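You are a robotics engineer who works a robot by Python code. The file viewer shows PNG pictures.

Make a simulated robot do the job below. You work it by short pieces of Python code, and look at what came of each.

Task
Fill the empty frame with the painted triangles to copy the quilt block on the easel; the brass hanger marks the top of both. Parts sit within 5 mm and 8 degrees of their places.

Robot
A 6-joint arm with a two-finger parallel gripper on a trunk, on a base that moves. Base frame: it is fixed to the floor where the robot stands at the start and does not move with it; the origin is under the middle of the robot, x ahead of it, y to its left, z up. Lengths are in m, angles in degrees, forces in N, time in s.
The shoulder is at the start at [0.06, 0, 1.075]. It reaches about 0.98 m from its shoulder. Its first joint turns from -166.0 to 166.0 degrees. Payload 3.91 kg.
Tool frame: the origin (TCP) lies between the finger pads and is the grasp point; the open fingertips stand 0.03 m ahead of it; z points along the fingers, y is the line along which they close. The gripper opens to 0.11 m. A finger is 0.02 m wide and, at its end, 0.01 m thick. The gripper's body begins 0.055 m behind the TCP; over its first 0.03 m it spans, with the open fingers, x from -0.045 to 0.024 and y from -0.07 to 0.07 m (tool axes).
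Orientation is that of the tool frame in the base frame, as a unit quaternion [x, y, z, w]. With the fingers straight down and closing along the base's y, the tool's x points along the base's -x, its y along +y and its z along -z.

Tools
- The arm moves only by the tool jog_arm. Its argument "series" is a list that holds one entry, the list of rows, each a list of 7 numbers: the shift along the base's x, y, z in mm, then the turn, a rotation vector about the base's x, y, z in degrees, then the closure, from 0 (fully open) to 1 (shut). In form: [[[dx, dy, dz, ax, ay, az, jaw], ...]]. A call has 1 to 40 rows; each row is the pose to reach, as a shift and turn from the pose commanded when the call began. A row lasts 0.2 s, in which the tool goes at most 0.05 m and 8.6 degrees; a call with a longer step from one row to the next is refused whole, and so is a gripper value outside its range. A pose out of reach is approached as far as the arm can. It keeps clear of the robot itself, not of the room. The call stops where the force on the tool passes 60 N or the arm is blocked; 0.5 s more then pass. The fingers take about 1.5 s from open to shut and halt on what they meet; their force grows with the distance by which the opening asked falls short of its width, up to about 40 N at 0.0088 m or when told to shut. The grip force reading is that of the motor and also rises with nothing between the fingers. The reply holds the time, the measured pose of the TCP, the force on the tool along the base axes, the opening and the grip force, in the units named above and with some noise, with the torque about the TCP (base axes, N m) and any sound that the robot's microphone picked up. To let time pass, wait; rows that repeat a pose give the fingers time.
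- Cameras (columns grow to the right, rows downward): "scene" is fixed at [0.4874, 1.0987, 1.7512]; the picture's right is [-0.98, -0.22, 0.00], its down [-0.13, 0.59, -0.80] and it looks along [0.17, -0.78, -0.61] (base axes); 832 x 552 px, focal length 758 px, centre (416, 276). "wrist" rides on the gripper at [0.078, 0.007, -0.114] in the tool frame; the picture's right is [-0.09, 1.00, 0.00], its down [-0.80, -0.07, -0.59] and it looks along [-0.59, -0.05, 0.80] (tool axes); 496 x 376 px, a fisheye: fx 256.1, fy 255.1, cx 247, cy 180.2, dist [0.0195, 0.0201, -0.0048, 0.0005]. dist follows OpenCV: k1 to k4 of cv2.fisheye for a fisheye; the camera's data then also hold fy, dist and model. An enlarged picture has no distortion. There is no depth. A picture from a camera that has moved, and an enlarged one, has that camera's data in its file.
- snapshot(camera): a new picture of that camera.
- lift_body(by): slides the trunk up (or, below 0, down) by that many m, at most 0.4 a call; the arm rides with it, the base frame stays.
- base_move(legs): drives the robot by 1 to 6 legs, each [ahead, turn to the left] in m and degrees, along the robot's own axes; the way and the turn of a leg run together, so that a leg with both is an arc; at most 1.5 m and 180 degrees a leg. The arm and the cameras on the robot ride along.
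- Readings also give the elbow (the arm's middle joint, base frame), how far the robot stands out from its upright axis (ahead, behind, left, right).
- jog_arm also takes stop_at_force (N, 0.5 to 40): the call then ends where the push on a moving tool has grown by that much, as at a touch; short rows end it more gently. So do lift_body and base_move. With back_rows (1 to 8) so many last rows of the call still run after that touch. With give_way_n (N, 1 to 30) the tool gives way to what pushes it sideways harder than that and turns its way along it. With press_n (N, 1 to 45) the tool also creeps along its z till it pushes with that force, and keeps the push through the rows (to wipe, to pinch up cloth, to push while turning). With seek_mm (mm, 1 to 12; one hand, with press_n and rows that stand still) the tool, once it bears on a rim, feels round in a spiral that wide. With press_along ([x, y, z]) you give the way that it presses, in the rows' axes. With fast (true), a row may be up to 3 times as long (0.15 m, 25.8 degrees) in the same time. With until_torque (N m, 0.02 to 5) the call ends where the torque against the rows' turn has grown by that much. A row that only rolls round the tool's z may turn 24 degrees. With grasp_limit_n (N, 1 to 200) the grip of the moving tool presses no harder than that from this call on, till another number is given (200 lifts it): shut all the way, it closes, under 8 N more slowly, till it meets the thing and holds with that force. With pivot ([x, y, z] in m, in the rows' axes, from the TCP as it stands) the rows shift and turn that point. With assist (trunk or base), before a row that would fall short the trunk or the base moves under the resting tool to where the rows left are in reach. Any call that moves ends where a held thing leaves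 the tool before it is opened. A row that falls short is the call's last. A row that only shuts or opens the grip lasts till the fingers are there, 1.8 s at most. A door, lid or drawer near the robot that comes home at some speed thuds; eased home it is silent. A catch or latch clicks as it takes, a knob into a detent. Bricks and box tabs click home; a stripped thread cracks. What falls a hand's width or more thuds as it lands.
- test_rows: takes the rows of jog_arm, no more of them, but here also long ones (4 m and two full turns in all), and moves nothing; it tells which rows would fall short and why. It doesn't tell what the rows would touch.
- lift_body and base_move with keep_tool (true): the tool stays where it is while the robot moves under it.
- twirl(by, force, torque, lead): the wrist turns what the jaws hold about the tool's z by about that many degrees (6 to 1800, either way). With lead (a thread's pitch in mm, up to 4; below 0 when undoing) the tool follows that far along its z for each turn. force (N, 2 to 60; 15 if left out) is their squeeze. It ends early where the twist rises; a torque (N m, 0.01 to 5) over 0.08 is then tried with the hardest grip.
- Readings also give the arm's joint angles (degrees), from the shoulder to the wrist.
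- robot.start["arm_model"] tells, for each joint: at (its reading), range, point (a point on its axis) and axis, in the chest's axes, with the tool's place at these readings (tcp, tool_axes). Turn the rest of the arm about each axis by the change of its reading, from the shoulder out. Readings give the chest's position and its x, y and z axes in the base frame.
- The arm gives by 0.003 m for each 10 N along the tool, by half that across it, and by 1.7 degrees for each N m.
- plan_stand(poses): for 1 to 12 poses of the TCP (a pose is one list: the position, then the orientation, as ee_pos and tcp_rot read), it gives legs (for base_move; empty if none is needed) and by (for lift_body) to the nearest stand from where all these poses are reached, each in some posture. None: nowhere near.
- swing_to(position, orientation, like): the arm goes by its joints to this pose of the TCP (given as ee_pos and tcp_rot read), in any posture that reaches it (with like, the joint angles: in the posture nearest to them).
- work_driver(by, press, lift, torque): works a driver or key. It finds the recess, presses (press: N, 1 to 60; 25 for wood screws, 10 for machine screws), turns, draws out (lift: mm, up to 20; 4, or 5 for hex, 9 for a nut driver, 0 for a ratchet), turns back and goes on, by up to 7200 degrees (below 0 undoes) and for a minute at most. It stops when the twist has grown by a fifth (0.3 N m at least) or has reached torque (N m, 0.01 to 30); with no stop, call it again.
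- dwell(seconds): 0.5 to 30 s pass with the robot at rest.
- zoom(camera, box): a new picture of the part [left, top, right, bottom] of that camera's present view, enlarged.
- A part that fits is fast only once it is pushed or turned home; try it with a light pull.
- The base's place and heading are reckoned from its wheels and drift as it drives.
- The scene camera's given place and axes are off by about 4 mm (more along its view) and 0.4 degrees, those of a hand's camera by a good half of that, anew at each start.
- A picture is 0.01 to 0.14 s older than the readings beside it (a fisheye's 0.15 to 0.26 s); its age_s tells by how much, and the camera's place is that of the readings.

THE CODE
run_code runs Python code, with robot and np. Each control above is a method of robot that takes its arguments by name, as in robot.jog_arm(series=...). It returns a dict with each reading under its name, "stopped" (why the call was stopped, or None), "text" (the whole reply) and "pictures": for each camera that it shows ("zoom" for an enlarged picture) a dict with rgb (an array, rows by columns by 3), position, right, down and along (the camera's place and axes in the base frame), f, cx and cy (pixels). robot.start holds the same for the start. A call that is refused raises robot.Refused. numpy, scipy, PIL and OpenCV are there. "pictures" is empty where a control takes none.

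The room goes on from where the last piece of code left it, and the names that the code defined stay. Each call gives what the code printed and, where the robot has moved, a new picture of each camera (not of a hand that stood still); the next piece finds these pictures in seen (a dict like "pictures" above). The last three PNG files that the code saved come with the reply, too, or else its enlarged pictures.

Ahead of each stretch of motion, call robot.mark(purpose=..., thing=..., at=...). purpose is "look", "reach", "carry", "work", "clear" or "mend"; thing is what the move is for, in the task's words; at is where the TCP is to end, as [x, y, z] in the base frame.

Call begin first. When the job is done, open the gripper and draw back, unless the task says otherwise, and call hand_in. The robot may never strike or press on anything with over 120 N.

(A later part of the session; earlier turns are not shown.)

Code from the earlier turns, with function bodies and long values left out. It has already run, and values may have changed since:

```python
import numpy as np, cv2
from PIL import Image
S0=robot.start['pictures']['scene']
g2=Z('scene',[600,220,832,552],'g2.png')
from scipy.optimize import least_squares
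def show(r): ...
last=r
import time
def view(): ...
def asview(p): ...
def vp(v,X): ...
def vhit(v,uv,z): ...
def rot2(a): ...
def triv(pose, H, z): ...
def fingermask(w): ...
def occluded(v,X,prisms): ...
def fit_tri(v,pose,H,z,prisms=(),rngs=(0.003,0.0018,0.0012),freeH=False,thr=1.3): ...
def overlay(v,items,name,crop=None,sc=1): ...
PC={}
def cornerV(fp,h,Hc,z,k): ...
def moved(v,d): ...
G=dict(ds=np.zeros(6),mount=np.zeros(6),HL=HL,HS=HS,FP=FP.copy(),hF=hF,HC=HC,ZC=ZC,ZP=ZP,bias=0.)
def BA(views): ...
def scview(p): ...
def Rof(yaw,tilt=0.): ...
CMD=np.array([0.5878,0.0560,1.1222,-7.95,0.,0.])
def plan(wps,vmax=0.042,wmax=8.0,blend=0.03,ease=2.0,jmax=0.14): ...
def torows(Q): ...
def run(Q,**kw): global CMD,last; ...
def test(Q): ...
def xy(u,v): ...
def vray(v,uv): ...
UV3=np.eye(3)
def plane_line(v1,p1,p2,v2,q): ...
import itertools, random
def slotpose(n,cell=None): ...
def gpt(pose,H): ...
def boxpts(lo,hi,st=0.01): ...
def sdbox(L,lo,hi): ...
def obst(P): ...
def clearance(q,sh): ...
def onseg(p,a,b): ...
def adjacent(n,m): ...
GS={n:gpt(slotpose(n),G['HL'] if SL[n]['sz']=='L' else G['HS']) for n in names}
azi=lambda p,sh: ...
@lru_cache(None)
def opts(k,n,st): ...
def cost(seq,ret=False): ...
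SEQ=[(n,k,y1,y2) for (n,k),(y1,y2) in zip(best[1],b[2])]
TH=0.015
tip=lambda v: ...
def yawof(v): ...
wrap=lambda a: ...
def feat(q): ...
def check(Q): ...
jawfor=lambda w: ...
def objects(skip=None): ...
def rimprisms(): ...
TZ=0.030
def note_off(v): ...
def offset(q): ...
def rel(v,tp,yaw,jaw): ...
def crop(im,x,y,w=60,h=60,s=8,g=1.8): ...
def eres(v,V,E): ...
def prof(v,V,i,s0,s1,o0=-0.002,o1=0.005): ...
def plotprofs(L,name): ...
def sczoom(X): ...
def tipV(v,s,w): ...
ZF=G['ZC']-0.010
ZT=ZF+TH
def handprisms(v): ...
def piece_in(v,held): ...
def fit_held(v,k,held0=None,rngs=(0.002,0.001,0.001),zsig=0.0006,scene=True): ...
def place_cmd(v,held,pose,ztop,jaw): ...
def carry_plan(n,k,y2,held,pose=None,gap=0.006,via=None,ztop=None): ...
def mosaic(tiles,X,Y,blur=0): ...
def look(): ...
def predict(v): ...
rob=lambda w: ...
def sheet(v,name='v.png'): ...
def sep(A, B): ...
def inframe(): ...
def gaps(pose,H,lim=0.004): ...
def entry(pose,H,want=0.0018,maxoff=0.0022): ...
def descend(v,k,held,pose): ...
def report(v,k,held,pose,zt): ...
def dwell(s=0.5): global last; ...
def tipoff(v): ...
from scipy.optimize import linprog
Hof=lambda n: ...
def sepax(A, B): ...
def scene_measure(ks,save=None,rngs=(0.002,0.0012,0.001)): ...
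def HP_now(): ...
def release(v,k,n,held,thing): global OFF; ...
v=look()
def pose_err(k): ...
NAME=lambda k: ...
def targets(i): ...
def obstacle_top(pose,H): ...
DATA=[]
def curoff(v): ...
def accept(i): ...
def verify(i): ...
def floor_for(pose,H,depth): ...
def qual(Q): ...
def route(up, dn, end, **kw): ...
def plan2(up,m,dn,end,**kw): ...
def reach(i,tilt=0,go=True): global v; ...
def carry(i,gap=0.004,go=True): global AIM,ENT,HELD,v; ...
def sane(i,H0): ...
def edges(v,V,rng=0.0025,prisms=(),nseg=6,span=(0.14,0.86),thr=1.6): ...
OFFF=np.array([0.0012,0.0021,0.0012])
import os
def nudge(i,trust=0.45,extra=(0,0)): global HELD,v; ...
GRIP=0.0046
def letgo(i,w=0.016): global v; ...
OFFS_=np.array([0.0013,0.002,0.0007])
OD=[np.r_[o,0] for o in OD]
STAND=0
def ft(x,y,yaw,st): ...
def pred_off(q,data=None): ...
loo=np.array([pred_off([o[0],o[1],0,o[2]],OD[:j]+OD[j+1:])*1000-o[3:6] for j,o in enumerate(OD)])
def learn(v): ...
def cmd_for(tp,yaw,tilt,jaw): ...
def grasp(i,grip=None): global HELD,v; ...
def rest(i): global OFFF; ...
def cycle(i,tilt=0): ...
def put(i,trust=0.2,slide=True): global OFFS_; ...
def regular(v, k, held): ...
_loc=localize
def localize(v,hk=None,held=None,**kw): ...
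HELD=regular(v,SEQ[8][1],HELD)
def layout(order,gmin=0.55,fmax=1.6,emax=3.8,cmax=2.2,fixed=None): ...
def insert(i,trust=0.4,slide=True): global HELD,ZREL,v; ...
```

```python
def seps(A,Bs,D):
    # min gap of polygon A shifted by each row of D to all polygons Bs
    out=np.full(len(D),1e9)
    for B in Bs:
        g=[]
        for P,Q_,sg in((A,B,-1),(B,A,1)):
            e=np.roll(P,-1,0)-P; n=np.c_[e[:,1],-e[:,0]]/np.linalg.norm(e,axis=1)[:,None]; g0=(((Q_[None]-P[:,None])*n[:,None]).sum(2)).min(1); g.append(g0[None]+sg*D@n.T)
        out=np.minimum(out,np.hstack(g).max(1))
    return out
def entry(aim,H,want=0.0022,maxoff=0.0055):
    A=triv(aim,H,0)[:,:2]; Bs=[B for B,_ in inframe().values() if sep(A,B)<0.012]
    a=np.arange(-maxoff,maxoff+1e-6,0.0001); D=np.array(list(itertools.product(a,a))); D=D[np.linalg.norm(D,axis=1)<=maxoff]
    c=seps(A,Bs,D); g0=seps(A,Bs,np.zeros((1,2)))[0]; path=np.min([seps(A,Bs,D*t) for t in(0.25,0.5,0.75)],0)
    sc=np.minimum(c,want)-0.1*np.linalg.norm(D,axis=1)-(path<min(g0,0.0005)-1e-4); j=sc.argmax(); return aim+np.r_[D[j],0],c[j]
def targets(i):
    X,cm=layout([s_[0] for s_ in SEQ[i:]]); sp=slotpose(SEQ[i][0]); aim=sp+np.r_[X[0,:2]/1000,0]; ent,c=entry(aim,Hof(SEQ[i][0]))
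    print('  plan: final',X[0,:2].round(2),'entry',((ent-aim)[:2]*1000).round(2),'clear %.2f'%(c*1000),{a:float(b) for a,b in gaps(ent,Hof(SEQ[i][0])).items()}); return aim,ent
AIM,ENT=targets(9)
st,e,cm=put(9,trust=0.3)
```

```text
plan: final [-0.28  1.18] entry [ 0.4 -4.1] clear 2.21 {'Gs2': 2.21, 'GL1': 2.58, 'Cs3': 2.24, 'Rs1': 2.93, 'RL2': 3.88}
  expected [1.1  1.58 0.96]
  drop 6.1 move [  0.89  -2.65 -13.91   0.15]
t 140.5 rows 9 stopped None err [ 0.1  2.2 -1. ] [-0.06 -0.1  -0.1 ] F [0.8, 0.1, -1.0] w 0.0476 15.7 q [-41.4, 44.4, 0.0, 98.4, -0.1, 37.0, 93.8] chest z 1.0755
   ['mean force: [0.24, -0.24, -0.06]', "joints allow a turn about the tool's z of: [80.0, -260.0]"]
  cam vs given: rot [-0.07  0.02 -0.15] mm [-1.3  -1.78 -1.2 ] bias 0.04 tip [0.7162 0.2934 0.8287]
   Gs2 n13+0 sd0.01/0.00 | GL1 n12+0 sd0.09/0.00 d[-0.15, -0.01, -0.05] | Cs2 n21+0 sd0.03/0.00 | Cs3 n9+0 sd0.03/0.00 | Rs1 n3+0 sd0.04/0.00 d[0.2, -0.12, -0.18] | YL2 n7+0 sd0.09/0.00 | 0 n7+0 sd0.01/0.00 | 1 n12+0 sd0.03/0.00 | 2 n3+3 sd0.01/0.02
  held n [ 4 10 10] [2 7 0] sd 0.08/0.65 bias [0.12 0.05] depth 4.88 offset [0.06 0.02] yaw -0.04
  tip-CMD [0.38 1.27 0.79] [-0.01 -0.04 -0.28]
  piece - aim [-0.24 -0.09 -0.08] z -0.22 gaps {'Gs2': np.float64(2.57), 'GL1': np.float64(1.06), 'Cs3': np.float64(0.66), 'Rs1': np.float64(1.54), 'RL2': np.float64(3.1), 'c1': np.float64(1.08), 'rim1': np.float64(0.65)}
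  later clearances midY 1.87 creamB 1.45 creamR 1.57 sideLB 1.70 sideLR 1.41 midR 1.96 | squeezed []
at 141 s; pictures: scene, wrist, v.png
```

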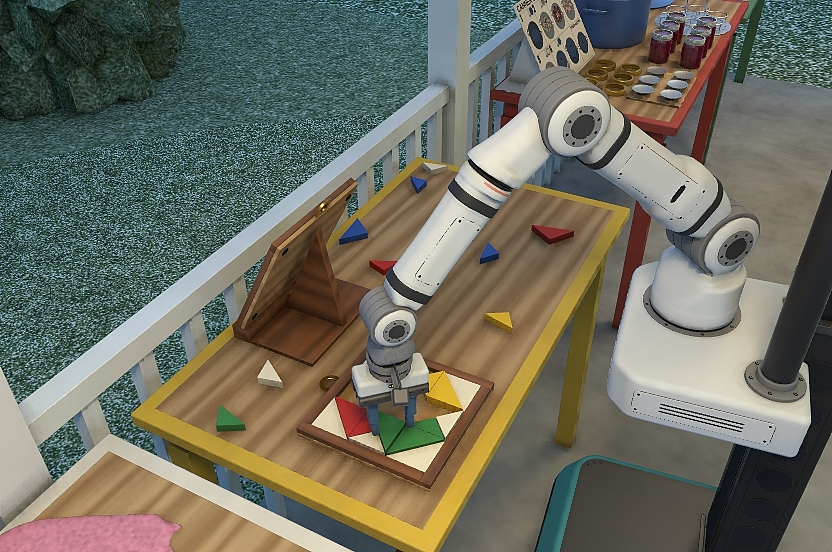

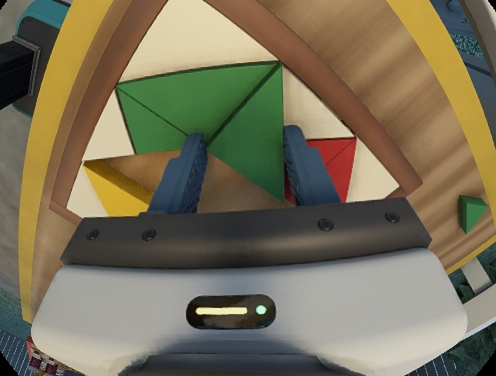

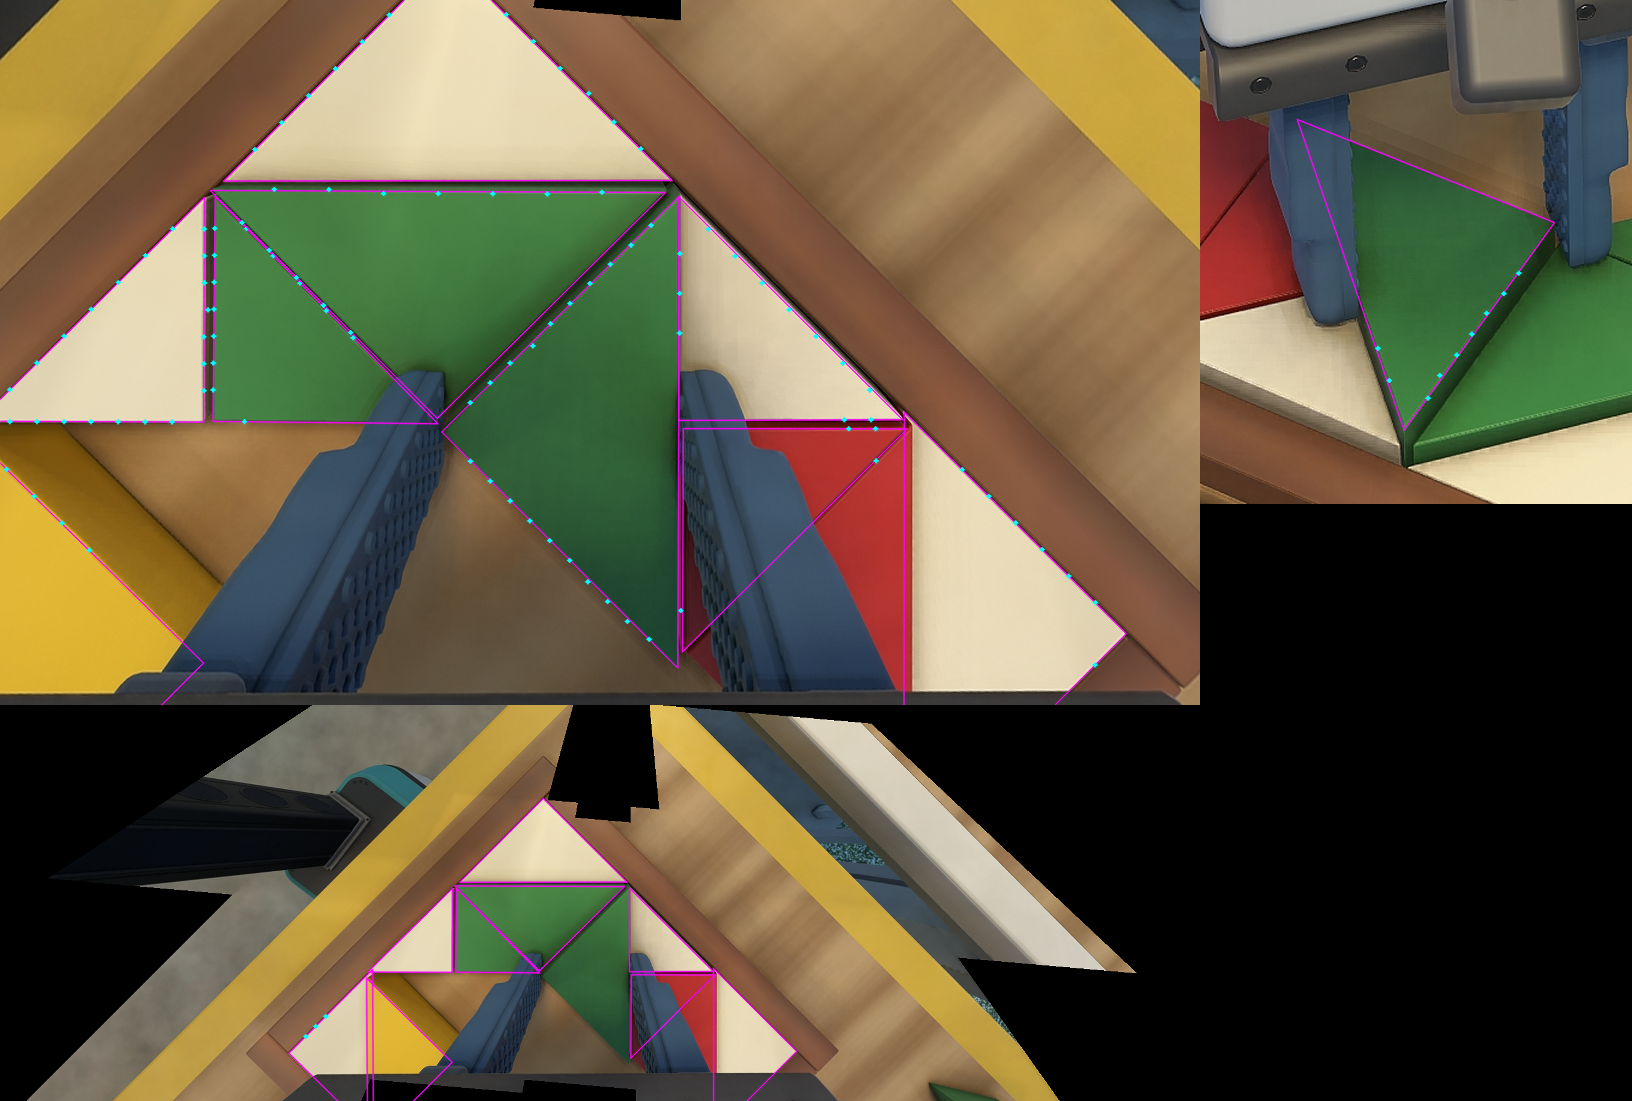

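```python
def exact(order,fx):
    X,cm=layout(order,fixed=fx); fx=list(fx); out=[]; a=np.arange(-0.0055,0.00551,0.00015); D=np.array(list(itertools.product(a,a))); D=D[np.linalg.norm(D,axis=1)<=0.0055]
    for n_,x_ in zip(order,X):
        A=triv(slotpose(n_)+np.r_[x_[:2]/1000,0],Hof(n_),0)[:,:2]; out.append(seps(A,[B for B in fx if sep(A,B)<0.012],D).max()*1000); fx.append(A)
    return np.array(out),X
def accept(i):
    n,k,_,_=SEQ[i]; x=piece_in(v,HELD)
    if i==len(SEQ)-1: return 9
    order=[s_[0] for s_ in SEQ[i+1:]]; c,X=exact(order,[B for B,_ in inframe().values()]+[triv(x[:3],PC[k]['H'],0)[:,:2]])
    print('  later clearances',' '.join('%s %.2f'%(a,b) for a,b in zip(order,c)),'| squeezed',[(a,round(b,2)) for a,b in zip(order,X[:,9]) if b>0.01]); return c.min()
accept(9); letgo(9); os.remove('r.png')
if cycle(10): st,e,cm=put(10,trust=0.3)
```

```text
later clearances sideLY 2.76 midY 4.26 sideSB 5.06 creamB 1.42 creamR 1.51 sideLB 1.66 midB 2.13 midG 3.64 sideLR 1.44 midR 1.93 | squeezed []
t 141.3 rows 1 stopped None err [-1.4  1.4 -1.8] [-0.06 -0.1  -0.1 ] F [-0.8, -0.2, 0.2] w 0.0633 0.0 q [-41.4, 44.4, 0.0, 98.6, -0.1, 36.9, 93.8] chest z 1.0755
   ['mean force: [-0.02, 0.22, -0.41]', "joints allow a turn about the tool's z of: [80.0, -260.0]"]
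  cam vs given: rot [-0.05  0.24 -0.16] mm [-0.59 -0.62 -0.55] bias 0.07 tip [0.7153 0.2933 0.8282]
   Gs2 n12+0 sd0.02/0.00 | GL1 n19+0 sd0.06/0.00 | GL2 n21+0 sd0.03/0.00 d[-0.06, 0.31, 0.34] | Cs2 n21+0 sd0.07/0.00 | Cs3 n14+0 sd0.06/0.00 d[0.12, 0.09, -0.34] | Rs1 n8+0 sd0.05/0.00 d[-0.02, -0.13, 0.04] | YL2 n6+0 sd0.03/0.00 | 0 n6+0 sd0.01/0.00 | 1 n14+0 sd0.02/0.00 | 2 n3+3 sd0.01/0.07
  in tool axes: hand moved [-0.28 -0.83] piece moved [-0.3  0.1] turned 0.34
t 142.2 rows 2 stopped None err [-2.5  2.5  0.4] [-0.06 -0.1  -0.1 ] F [-0.4, -0.8, -0.8] w 0.0633 0.0 q [-41.6, 42.2, 0.0, 98.7, -0.1, 38.9, 94.0] chest z 1.0755
   ["joints allow a turn about the tool's z of: [80.0, -260.0]"]
rows 19 min clearance 0.051 reach 0.474 0.56 roll 94.0 137.0
t 146.2 rows 19 stopped None err [-0.2  2.  -0.4] [-0.01  0.11  0.04] F [0.5, 0.0, 0.2] w 0.0633 0.1 q [22.5, 43.7, 0.0, 99.6, 0.0, 36.8, 137.7] chest z 1.0756
   ["joints allow a turn about the tool's z of: [30.0, -310.0]"]
  cam vs given: rot [ 0.06  0.08 -0.12] mm [-0.95  0.43 -1.87] bias 0.09 tip [ 0.7261 -0.2955  0.8309]
   YL1 n21+0 sd0.04/0.00 d[0.19, -0.07, -0.01] | Rs2 n0+9 sd0.00/0.06 | Bs2 n0+9 sd0.00/0.03
  tip-CMD [-0.41  3.52  2.22] [ 0.06  0.08 -0.13]
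  to grasp [  1.84   0.24 -17.85]
  scene GL2 [8 8 8] mean 0.01 sd 0.02 moved [ 0.01 -0.1  -0.1 ]
   sideLG drop 5.9 shift to apex, along [-0.06 -0.2 ] off nominal [-0.57  1.29  0.15] {'Gs2': 2.61, 'GL1': 0.9, 'Cs3': 0.7, 'Rs1': 1.31, 'RL2': 3.06, 'c1': 0.88, 'rim1': 0.6}
t 147.6 rows 4 stopped None err [ 0.3  1.8 -0.7] [0.1  0.13 0.03] F [0.2, 0.5, 0.6] w 0.0475 16.4 q [22.5, 45.6, 0.0, 99.4, -0.1, 35.1, 137.8] chest z 1.0756
   ["joints allow a turn about the tool's z of: [30.0, -310.0]"]
  cam vs given: rot [ 0.01  0.08 -0.08] mm [-0.54  1.85 -1.69] bias 0.08 tip [ 0.7271 -0.2949  0.8131]
   Rs2 n0+9 sd0.00/0.06
  held n [ 4 10 10] [4 6 5] sd 0.04/0.14 bias [0.1  0.09] depth 4.58 offset [-0.8   0.02] yaw 0.06
  tip-CMD [-0.26  4.05  1.35] [-0.02  0.12 -0.11]
  plan: final [-0.15 -0.21] entry [ 2.5 -0.5] clear 2.21 {'Gs2': 2.21, 'GL1': 3.46, 'GL2': 3.36, 'Ys1': 2.23, 'Cs2': 2.77, 'YL2': 2.26, 'c2': 3.97}
rows 31 min clearance 0.081 reach 0.444 0.557 roll 1.0 137.0
t 153.9 rows 31 stopped None err [ 1.2  1.4 -1.3] [0.08 0.14 0.08] F [-0.5, -0.2, 0.1] w 0.0475 16.2 q [-38.5, 36.2, 0.0, 113.3, 0.1, 30.5, 0.7] chest z 1.0755
   ['mean force: [0.29, 0.28, -0.24]', "joints allow a turn about the tool's z of: [170.0, -170.0]"]
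  cam vs given: rot [-0.07 -0.1  -0.06] mm [-0.68 -1.49 -1.5 ] bias -0.01 tip [0.6679 0.2331 0.8422]
   Gs2 n5+0 sd0.06/0.00 | GL1 n3+0 sd0.03/0.00 | Ys1 n17+0 sd0.02/0.00 d[-0.04, 0.2, -0.12] | Cs2 n12+0 sd0.21/0.00 | BL1 n8+0 sd0.17/0.00 d[0.04, 0.16, -0.09] | YL2 n14+0 sd0.05/0.00 | 1 n9+0 sd0.01/0.00 | 2 n11+0 sd0.03/0.00 | 3 n9+0 sd0.03/0.00
  held n [ 4 10 10] [3 3 7] sd 0.02/0.05 bias [0.12 0.04] depth 4.63 offset [-0.87  0.07] yaw 0.14
  tip-CMD [ 1.66  1.26 -0.17] [-0.06 -0.01 -0.06]
  piece - aim [ 0.29 -0.71  0.06] z -0.93 gaps {'Gs2': np.float64(2.92), 'GL2': np.float64(3.93), 'Ys1': np.float64(1.47), 'Cs2': np.float64(3.48), 'YL2': np.float64(1.54), 'c2': np.float64(3.87)}
  sane True slip [-0.09 -0.03  0.02  0.06] refs 88
  expected [1.27 1.94 0.81]
  drop 5.8 move [ -0.03   0.22 -13.93  -0.06]
t 155.9 rows 9 stopped None err [ 0.6  1.7 -2.1] [0.08 0.14 0.14] F [0.6, -0.3, -0.6] w 0.0475 15.9 q [-38.8, 37.7, 0.0, 113.6, 0.1, 28.7, 1.1] chest z 1.0755
   ['mean force: [-0.08, 0.1, -0.04]', "joints allow a turn about the tool's z of: [170.0, -170.0]"]
  cam vs given: rot [-0.11 -0.01 -0.21] mm [-1.37 -1.13 -1.98] bias 0.04 tip [0.6652 0.2346 0.8283]
   Gs2 n3+0 sd0.01/0.00 | Ys1 n14+0 sd0.03/0.00 | Cs2 n9+0 sd0.25/0.00 d[-0.16, 0.13, -0.06] | BL1 n8+0 sd0.03/0.00 | YL2 n17+0 sd0.03/0.00 | 1 n7+0 sd0.05/0.00 | 2 n12+0 sd0.14/0.00 | 3 n3+3 sd0.07/0.01
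  held n [ 4 10 10] [3 3 7] sd 0.06/0.10 bias [0.18 0.05] depth 4.90 offset [-1.07  0.29] yaw 0.14
  tip-CMD [ 1.49  2.01 -0.12] [-0.1   0.05 -0.23]
  piece - aim [-0.06  0.29 -0.17] z -0.37 gaps {'Gs2': np.float64(0.4), 'GL1': np.float64(1.64), 'GL2': np.float64(3.36), 'Ys1': np.float64(2.09), 'Cs2': np.float64(0.92), 'YL2': np.float64(2.23), 'c2': np.float64(2.14), 'rim2': np.float64(1.29)}
  later clearances midY 4.23 sideSB 5.06 creamB 1.45 creamR 1.47 sideLB 1.60 midB 2.13 midG 3.47 sideLR 1.52 midR 1.98 | squeezed []
at 156 s; pictures: scene, wrist, v.png
```

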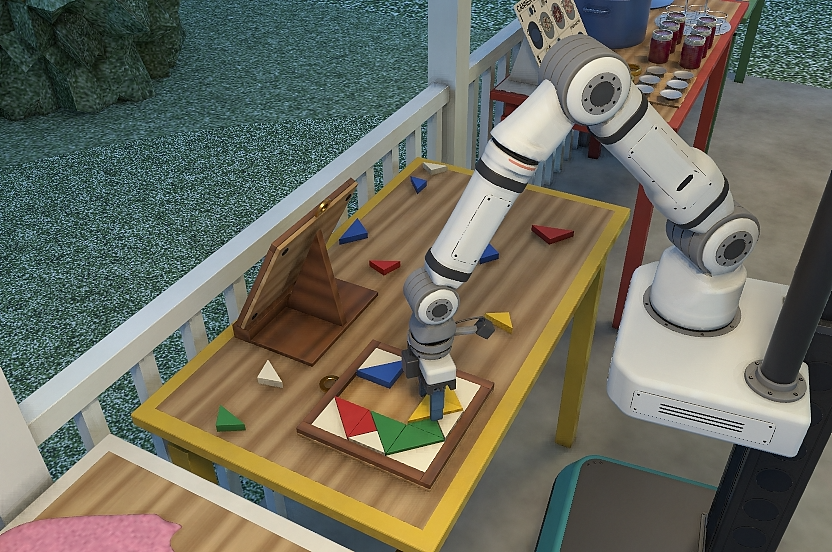

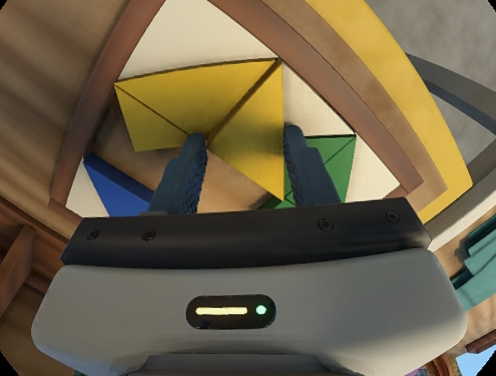

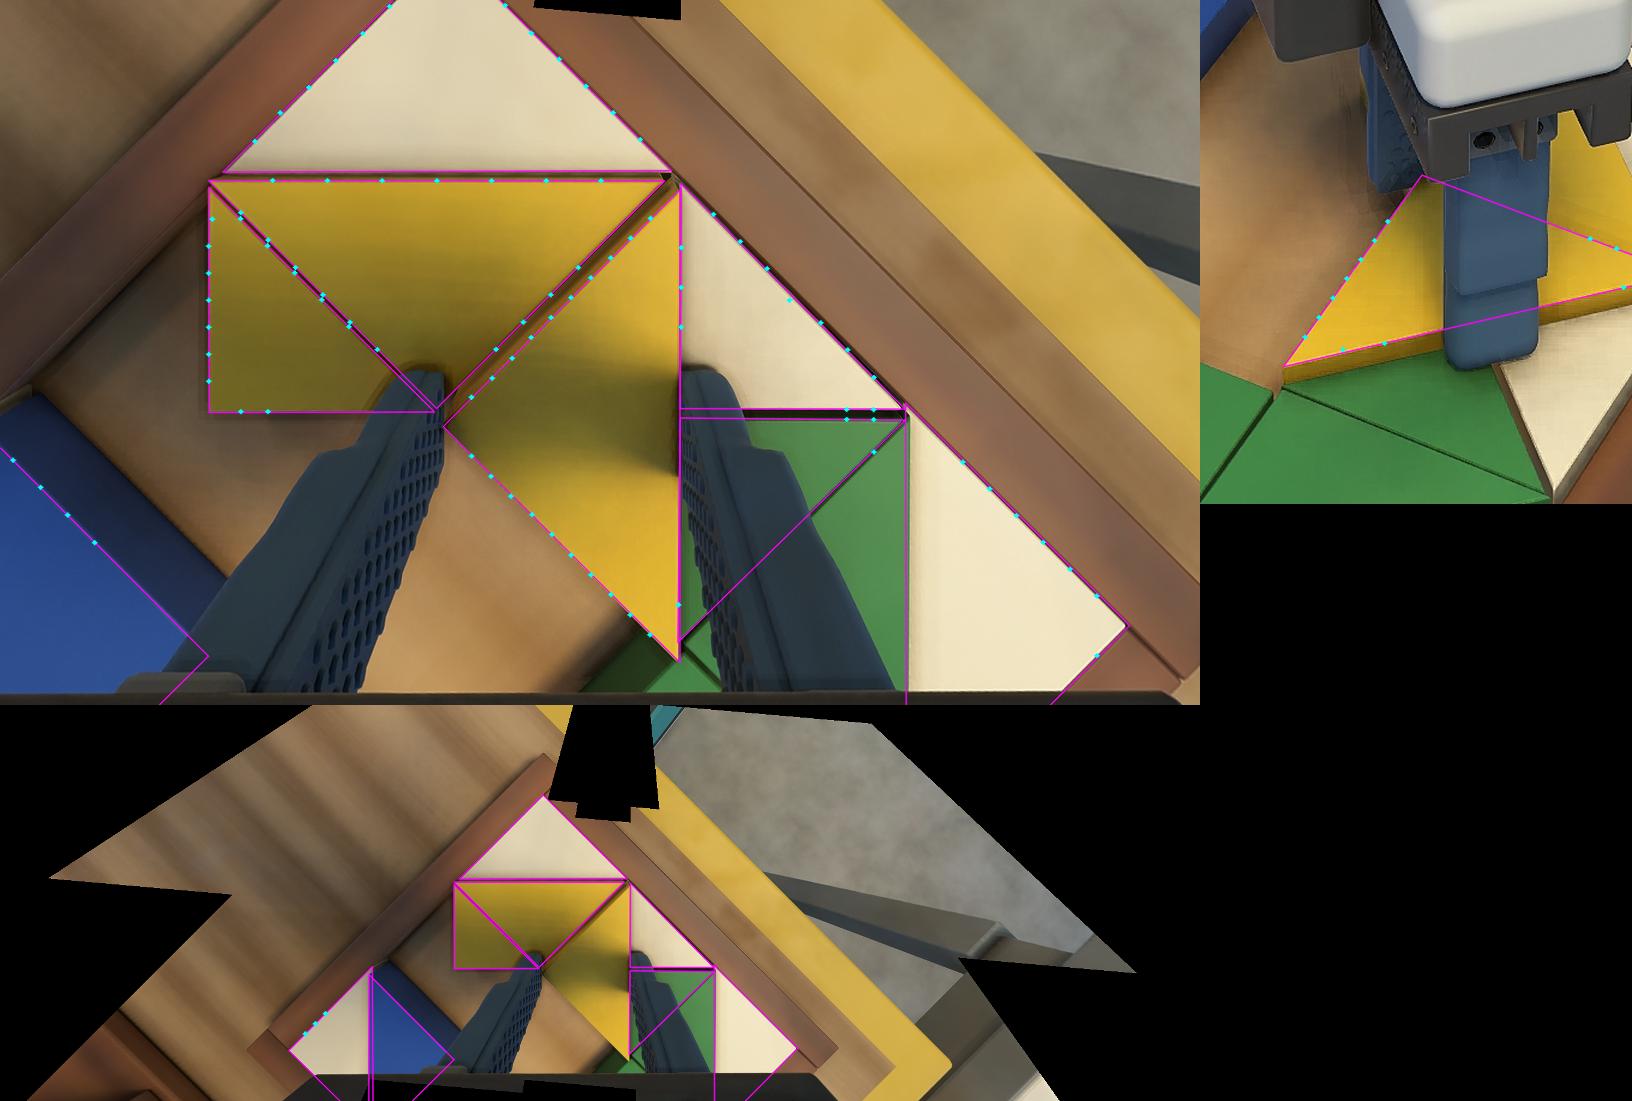

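```python
letgo(10); os.remove('r.png')
if cycle(11): st,e,cm=put(11,trust=0.3)
```

```text
t 156.7 rows 1 stopped None err [ 0.7  1.7 -2.4] [0.08 0.14 0.14] F [0.0, -0.5, -1.1] w 0.0634 0.0 q [-38.8, 37.7, 0.0, 113.6, 0.1, 28.7, 1.1] chest z 1.0755
   ['mean force: [-0.24, -0.15, -0.04]', "joints allow a turn about the tool's z of: [170.0, -170.0]"]
  cam vs given: rot [-0.04  0.2  -0.12] mm [-1.19 -1.48 -1.13] bias 0.10 tip [0.6649 0.2345 0.8287]
   Gs2 n8+0 sd0.11/0.00 d[-0.18, 0.06, 0.1] | Ys1 n12+0 sd0.04/0.00 | Cs2 n15+0 sd0.11/0.00 d[0.05, -0.13, 0.01] | BL1 n6+0 sd0.04/0.00 | YL1 n21+0 sd0.08/0.00 d[0.64, -1.59, -0.02] | YL2 n19+0 sd0.03/0.00 | 1 n6+0 sd0.03/0.00 | 2 n12+0 sd0.09/0.00 | 3 n3+3 sd0.08/0.01
  in tool axes: hand moved [-0.29  0.09] piece moved [-0.22 -1.7 ] turned -0.02
t 157.6 rows 2 stopped None err [ 0.9  0.  -0.8] [0.08 0.14 0.14] F [0.3, -0.8, -0.2] w 0.0634 0.1 q [-38.7, 35.2, 0.0, 113.8, 0.1, 31.0, 1.0] chest z 1.0755
   ["joints allow a turn about the tool's z of: [170.0, -170.0]"]
rows 12 min clearance 0.192 reach 0.328 0.484 roll 1.0 25.0
t 160.4 rows 12 stopped None err [0.3 0.9 1.1] [-0.03 -0.11  0.14] F [0.0, 0.2, -0.9] w 0.0498 0.0 q [-3.9, 26.2, 0.0, 141.2, 0.1, 12.5, 25.1] chest z 1.0755
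   ["joints allow a turn about the tool's z of: [150.0, -200.0]"]
  cam vs given: rot [ 0.07 -0.06  0.03] mm [-0.73 -1.09 -0.87] bias 0.07 tip [ 0.5771 -0.0382  0.8305]
   Ys1 n0+11 sd0.00/0.14 | Ys2 n21+0 sd0.04/0.00 | YL2 n0+10 sd0.00/0.10 | 2 n0+9 sd0.00/0.19
  tip-CMD [1.52 0.82 1.97] [ 0.14 -0.08  0.06]
  to grasp [  0.29   1.29 -17.43]
  scene YL1 [8 8 8] mean 0.02 sd 0.02 moved [0.06 0.01 0.13]
   sideLY drop 5.5 shift to apex, along [ 1.72 -0.16] off nominal [ 0.5  -1.49 -0.06] {'Gs2': 2.04, 'GL1': 3.27, 'Ys1': 0.9, 'Cs2': 2.5, 'YL2': 0.96, 'c2': 1.97, 'rim2': 2.44}
t 161.8 rows 4 stopped None err [ 2.  -0.  -0.7] [0.03 0.11 0.33] F [0.1, 0.4, 0.2] w 0.0327 16.2 q [-4.1, 29.4, 0.0, 140.8, 0.1, 9.9, 25.3] chest z 1.0755
   ["joints allow a turn about the tool's z of: [150.0, -200.0]"]
  cam vs given: rot [-0.07  0.06 -0.01] mm [-0.14 -0.27 -0.52] bias 0.08 tip [ 0.5783 -0.037   0.8137]
   Ys1 n0+7 sd0.00/0.05 | YL2 n0+7 sd0.00/0.07 | 2 n0+6 sd0.00/0.05
  held n [ 2 10 10] [2 8 0] sd 0.03/0.04 bias [0.12 0.05] depth 3.96 offset [-0.82  0.05] yaw 0.04
  tip-CMD [2.6  1.49 2.03] [0.02 0.05 0.07]
  plan: final [0.22 0.19] entry [ 1.6 -0.4] clear 2.20 {'Gs2': 3.04, 'GL2': 2.92, 'Ys1': 3.35, 'YL1': 2.2, 'YL2': 3.62}
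rows 20 min clearance 0.157 reach 0.328 0.522 roll -45.0 25.0
t 165.9 rows 20 stopped None err [0.5 0.2 0.1] [ 0.05 -0.25  0.  ] F [-0.1, -0.2, 0.1] w 0.0327 16.2 q [-37.3, 39.1, 0.0, 106.5, -0.2, 34.1, -45.1] chest z 1.0756
   ['mean force: [-0.26, 0.32, -0.05]', "joints allow a turn about the tool's z of: [210.0, -120.0]"]
  cam vs given: rot [-0.04 -0.22 -0.07] mm [-0.86  0.45 -1.87] bias 0.07 tip [0.7039 0.2411 0.844 ]
   Cs1 n0+18 sd0.00/0.18 | Gs2 n8+0 sd0.03/0.00 d[-0.38, 0.57, 0.17] | GL2 n3+0 sd0.04/0.00 d[0.01, 0.15, -0.05] | Ys1 n15+0 sd0.12/0.00 | Cs2 n21+0 sd0.04/0.00 | BL1 n19+0 sd0.07/0.00 d[0.1, -0.17, 0.05] | YL1 n11+0 sd0.04/0.00 | RL2 n5+0 sd0.04/0.00 | YL2 n18+0 sd0.05/0.00 | 0 n3+0 sd0.10/0.00 | 2 n6+3 sd0.03/0.07 | 3 n6+6 sd0.68/0.14
  held n [ 2 10 10] [2 3 8] sd 0.06/0.20 bias [0.15 0.02] depth 3.92 offset [-0.76  0.14] yaw 0.13
  tip-CMD [0.08 1.32 0.74] [-0.08 -0.3  -0.12]
  piece - aim [-0.88 -1.08  0.01] z 0.14 gaps {'Gs2': np.float64(2.86), 'GL1': np.float64(3.55), 'Ys1': np.float64(2.16), 'YL1': np.float64(1.51), 'YL2': np.float64(2.36)}
  sane True slip [ 0.    0.06  0.02 -0.02] refs 142
  expected [0.94 2.47 0.55]
  drop 5.1 move [ 2.800e-01  2.700e-01 -1.489e+01 -1.000e-02]
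t 168.1 rows 10 stopped None err [ 1.1  1.2 -2.1] [ 0.05 -0.25  0.01] F [-0.1, 0.1, -0.8] w 0.0327 16.2 q [-37.5, 40.9, 0.0, 106.4, -0.3, 32.5, -44.8] chest z 1.0755
   ['mean force: [0.26, -0.02, -0.31]', "joints allow a turn about the tool's z of: [210.0, -120.0]"]
  cam vs given: rot [-0.05 -0.15 -0.11] mm [-1.11  0.87 -0.35] bias 0.07 tip [0.7034 0.2431 0.8288]
   Cs1 n0+13 sd0.00/0.14 | Gs2 n8+0 sd0.05/0.00 d[-0.32, 0.57, 0.23] | GL2 n3+0 sd0.03/0.00 | Ys1 n14+0 sd0.11/0.00 | Cs2 n21+0 sd0.03/0.00 | BL1 n19+0 sd0.05/0.00 | YL1 n11+0 sd0.04/0.00 | RL2 n5+0 sd0.04/0.00 | YL2 n16+0 sd0.05/0.00 | 2 n6+5 sd0.01/0.02 | 3 n6+7 sd0.44/0.07
  held n [ 2 10 10] [2 3 8] sd 0.06/0.05 bias [0.1  0.08] depth 3.71 offset [-0.67  0.02] yaw 0.04
  tip-CMD [0.95 2.66 0.5 ] [-0.11 -0.27 -0.17]
  piece - aim [ 0.35  0.63 -0.08] z -0.31 gaps {'Gs2': np.float64(1.61), 'GL1': np.float64(2.68), 'GL2': np.float64(2.26), 'Ys1': np.float64(2.98), 'YL1': np.float64(0.59)}
  later clearances sideSB 4.83 creamB 1.45 creamR 1.38 sideLB 1.37 midB 1.91 midG 2.70 sideLR 1.90 midR 1.93 | squeezed []
at 168 s; pictures: scene, wrist, v.png
```

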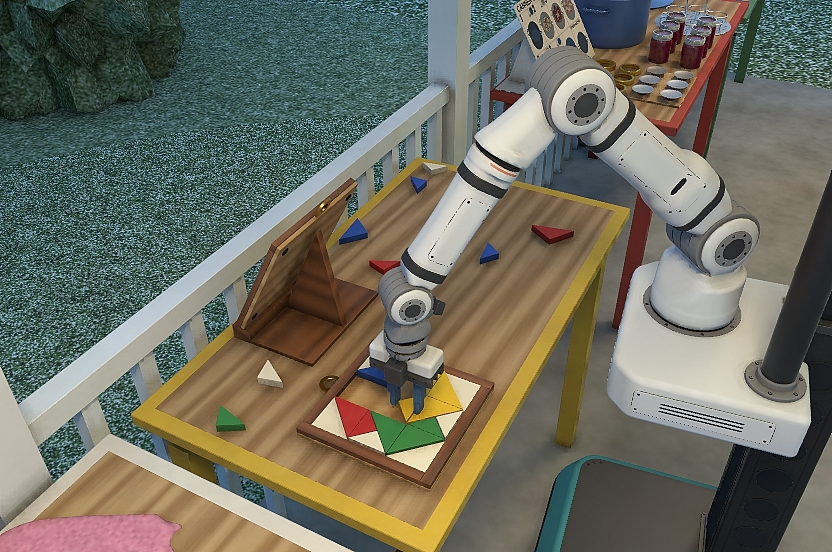

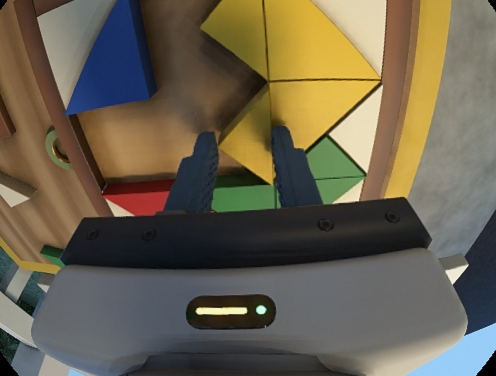

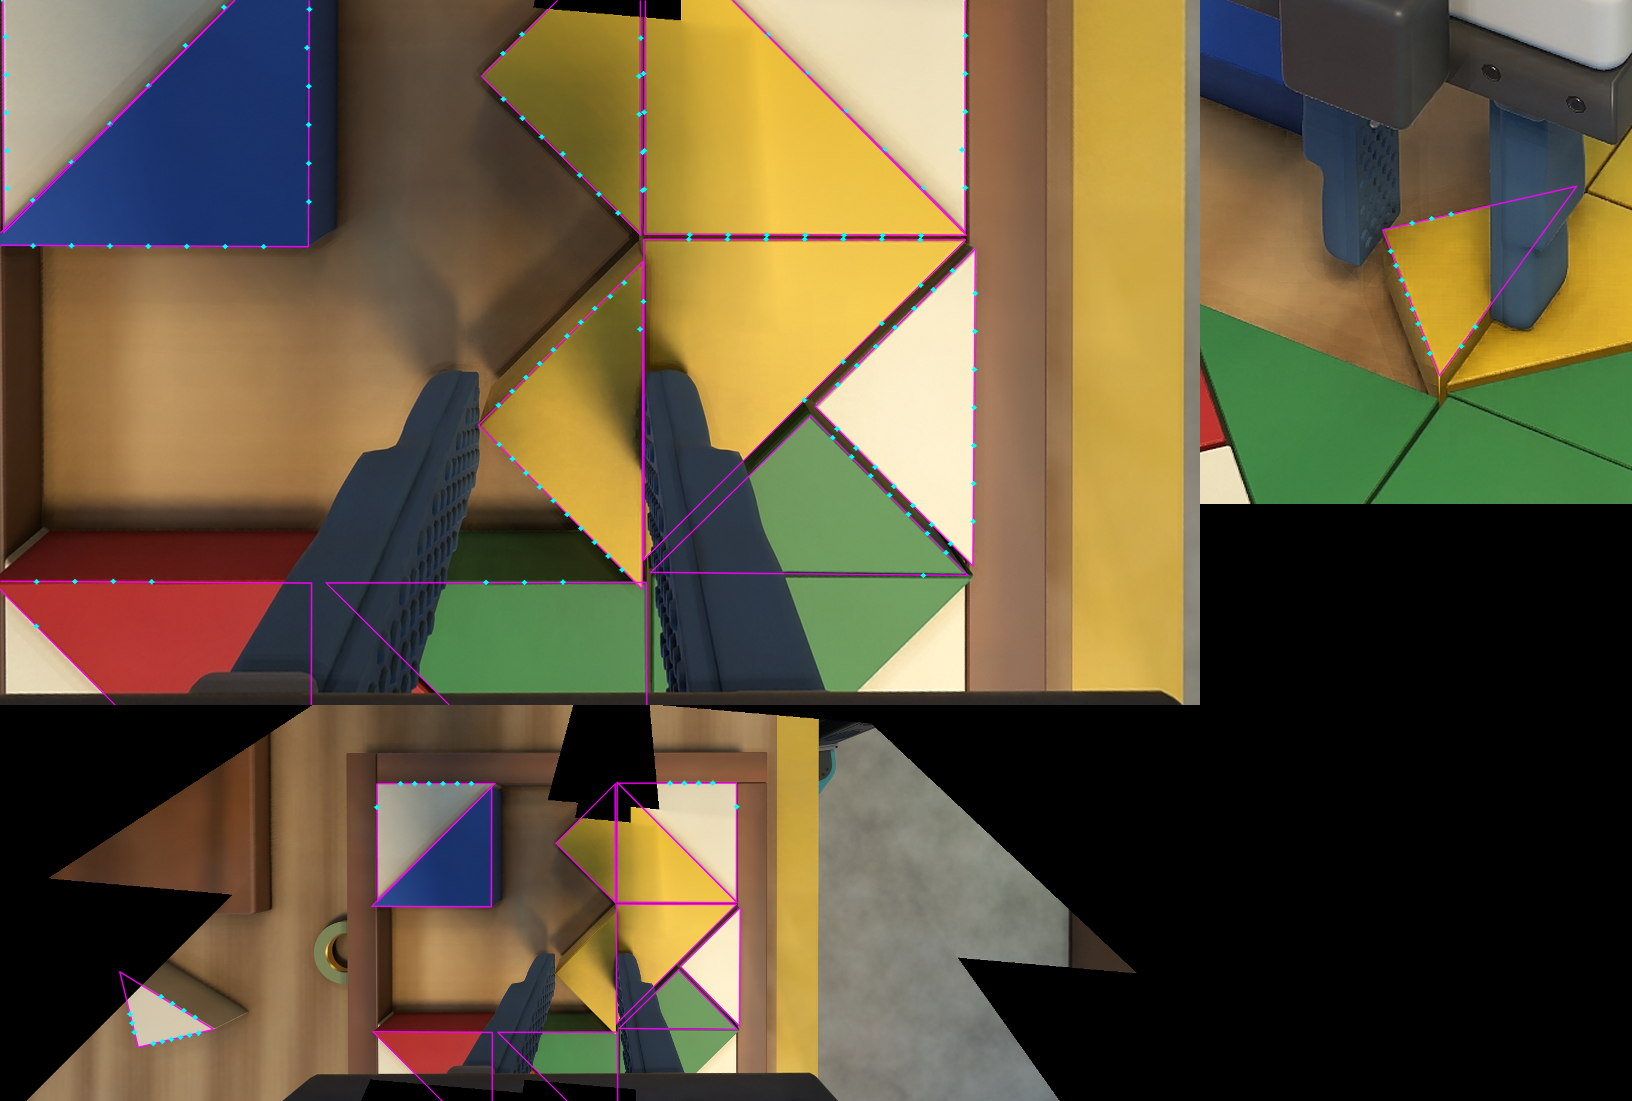

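```python
letgo(11); os.remove('r.png')
def frame_check():
    obs=[]; pr=HP_now()+[(triv(p_['pose'],p_['H'],ZT),ZF) for p_ in PC.values() if p_['where']=='frame']
    for k_ in range(4):
        V=cornerV(G['FP'],G['hF'],G['HC'],G['ZC'],k_); sv=sczoom(V.mean(0)); E=edges(sv,V,0.0012,pr,thr=3); E=E[E[:,0]>0]; obs.append((sv,E))
    s=least_squares(lambda x:np.concatenate([rob((eres(sv,cornerV(x,G['hF'],G['HC'],G['ZC'],k_),E)-0.06)/0.15) for k_,(sv,E) in enumerate(obs)]),G['FP'],x_scale='jac')
    print('  frame moved',((s.x-G['FP'])*[1000,1000,57.3]).round(2),[len(E) for _,E in obs]); return s.x
OFF=curoff(v); frame_check()
fx=[B for B,_ in inframe().values()]; rem=[s_[0] for s_ in SEQ[12:]]; res_=[]
for p_ in itertools.permutations(rem):
    ix={n_:j for j,n_ in enumerate(p_)}
    if ix['creamB']>ix['sideLB'] or max(ix['creamR'],ix['sideSB'])>ix['sideLR'] or p_[-1][:3]!='mid' or p_[-2][:3]!='mid' or ix['midR']<ix['sideLR'] or ix['midB']<ix['sideLB']: continue
    res_.append(p_)
print(len(res_)); random.seed(0); random.shuffle(res_); out=[]; t0=time.time()
for p_ in res_:
    c,X=exact(list(p_),fx); out.append((np.exp(-np.minimum(c,2.6)**2/(2*0.65**2)).sum(),p_,c))
    if time.time()-t0>50: break
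out.sort(key=lambda o:o[0]); print(len(out))
for o in out[:12]: print(round(o[0],3),' '.join('%s %.2f'%z for z in zip(o[1],o[2])))
```

```text
t 168.9 rows 1 stopped None err [ 1.3  1.3 -2.4] [ 0.    0.   -0.08] F [-0.4, -0.1, -0.1] w 0.0492 0.1 q [-37.5, 41.0, 0.0, 106.1, -0.1, 33.0, -45.0] chest z 1.0755
   ['mean force: [0.04, 0.13, -0.13]', "joints allow a turn about the tool's z of: [210.0, -120.0]"]
  cam vs given: rot [-0.12 -0.05 -0.14] mm [-0.42 -0.77 -0.92] bias 0.09 tip [0.7032 0.243  0.8287]
   Cs1 n0+13 sd0.00/0.06 | Gs2 n4+0 sd0.02/0.00 d[-0.24, 0.33, 0.1] | GL2 n6+0 sd0.06/0.00 | Ys1 n14+0 sd0.05/0.00 | Ys2 n21+0 sd0.07/0.00 | Cs2 n20+0 sd0.07/0.00 | BL1 n19+0 sd0.06/0.00 | YL1 n17+0 sd0.03/0.00 | YL2 n16+0 sd0.04/0.00 | 2 n6+5 sd0.01/0.03 | 3 n6+7 sd0.30/0.03
  in tool axes: hand moved [-0.12  0.19] piece moved [-0.    0.07] turned -0.21
t 169.8 rows 2 stopped None err [ 1.3  2.  -1.7] [ 0.    0.   -0.08] F [0.0, -0.2, -0.6] w 0.0492 0.0 q [-37.5, 38.8, 0.0, 106.3, -0.1, 35.0, -45.1] chest z 1.0755
   ["joints allow a turn about the tool's z of: [210.0, -120.0]"]
  frame moved [0.01 0.   0.02] [12, 12, 12, 2]
380
380
0.2 creamR 2.10 creamB 1.45 sideSB 2.87 sideLB 1.44 midG 2.65 sideLR 2.01 midR 2.12 midB 1.92
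0.2 creamR 2.10 midG 2.65 sideSB 2.87 creamB 1.45 sideLR 2.01 sideLB 1.44 midR 2.12 midB 1.92
0.2 creamB 1.45 creamR 2.10 sideSB 2.87 midG 2.65 sideLR 2.01 sideLB 1.44 midR 2.12 midB 1.92
0.2 creamR 2.10 sideSB 2.87 midG 2.65 creamB 1.45 sideLB 1.44 sideLR 2.01 midR 2.12 midB 1.92
0.2 creamR 2.10 sideSB 2.87 creamB 1.45 midG 2.65 sideLR 2.01 sideLB 1.44 midR 2.12 midB 1.92
0.2 creamB 1.45 midG 2.65 creamR 2.10 sideSB 2.87 sideLR 2.01 sideLB 1.44 midR 2.12 midB 1.92
0.2 creamR 2.10 creamB 1.45 sideSB 2.87 midG 2.65 sideLB 1.44 sideLR 2.01 midR 2.12 midB 1.92
0.2 creamR 2.10 sideSB 2.87 creamB 1.45 midG 2.65 sideLB 1.44 sideLR 2.01 midR 2.12 midB 1.92
0.2 creamR 2.10 sideSB 2.87 midG 2.65 sideLR 2.01 creamB 1.45 sideLB 1.44 midR 2.12 midB 1.92
0.2 midG 2.65 creamR 2.10 creamB 1.45 sideSB 2.87 sideLB 1.44 sideLR 2.01 midR 2.12 midB 1.92
0.2 midG 2.65 creamR 2.10 creamB 1.45 sideSB 2.87 sideLR 2.01 sideLB 1.44 midR 2.12 midB 1.92
0.2 creamB 1.45 creamR 2.10 midG 2.65 sideSB 2.87 sideLR 2.01 sideLB 1.44 midR 2.12 midB 1.92
at 170 s; pictures: scene, wrist, 1065_zoom.png, 1066_zoom.png, 1067_zoom.png
```

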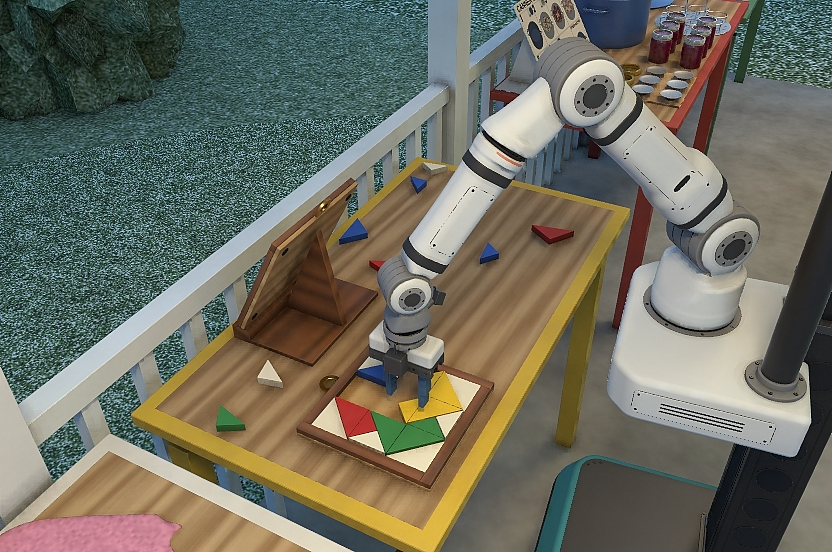

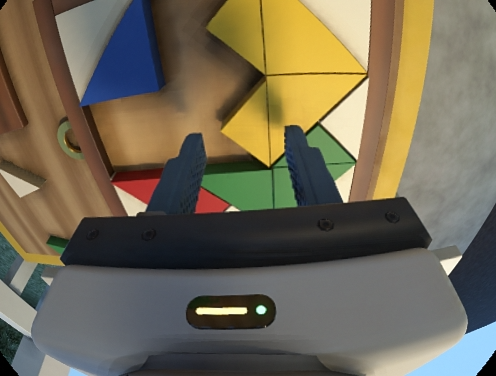

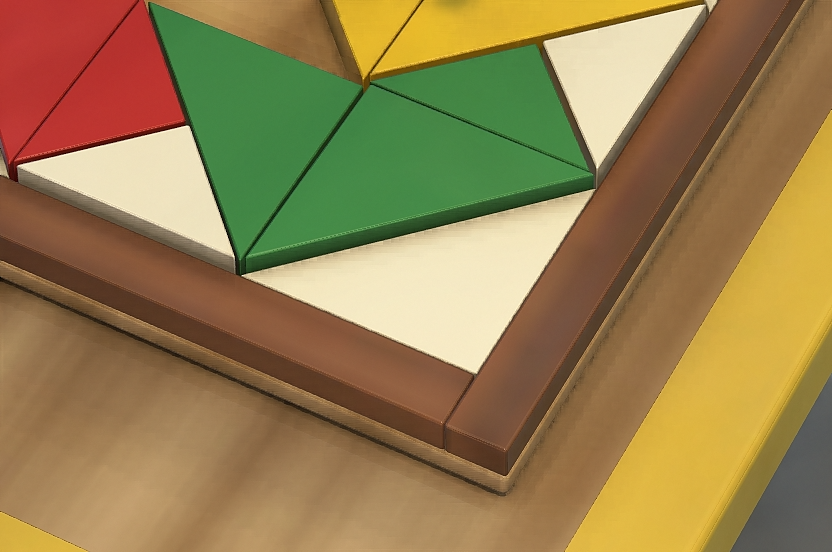

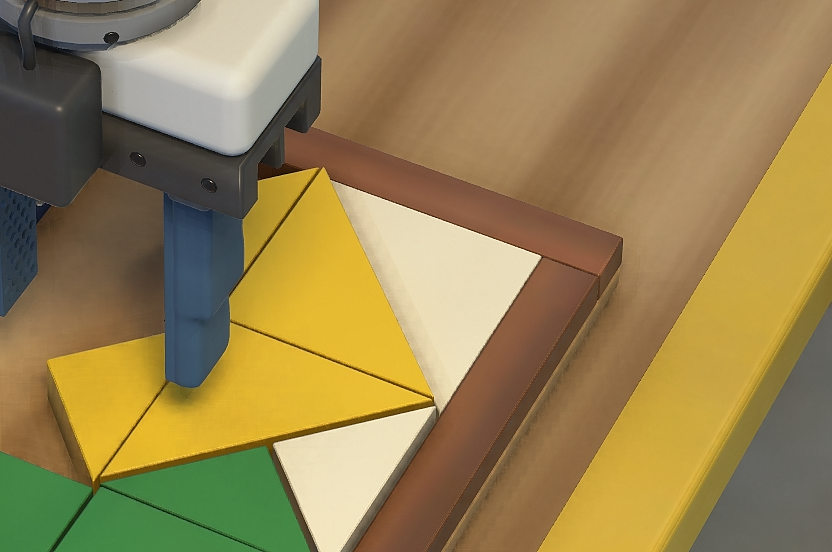

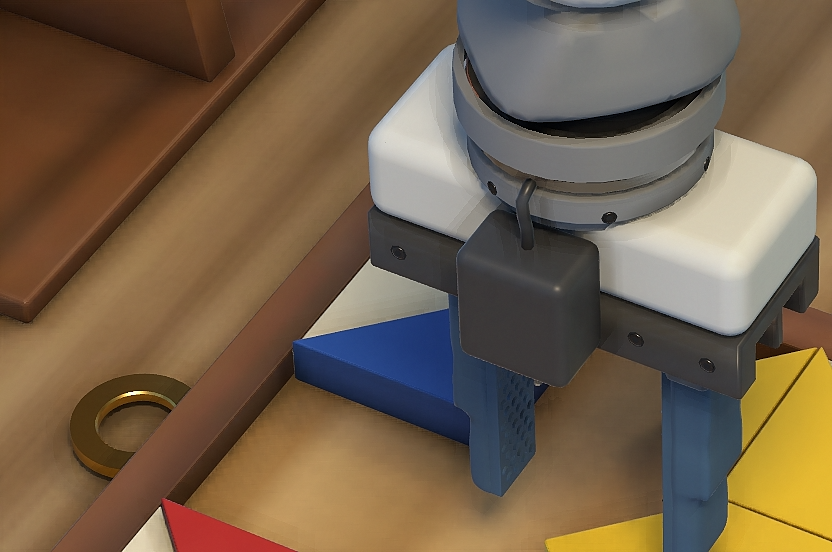

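```python
c2=scview(robot.zoom(camera='scene',box=[540,240,832,480])['pictures']['zoom']); g2v=scview(g2)
Image.fromarray(np.hstack([cv2.resize(g2v['img'][80:420,620:832],None,fx=2.5,fy=2.5,interpolation=cv2.INTER_CUBIC),cv2.resize(c2['img'][60:485,170:570],None,fx=2,fy=2,interpolation=cv2.INTER_CUBIC)])).save('c.png')
print('table edge',[(vhit(scview(S0),q,G['ZP']-TH)@UV3).round(3) for q in [(434,549),(628,209),(530,380)]])
```

```text
table edge [array([0.46 , 0.623, 0.803]), array([ 0.464, -0.405,  0.803]), array([0.462, 0.242, 0.803])]
at 170 s; pictures: c.png
```

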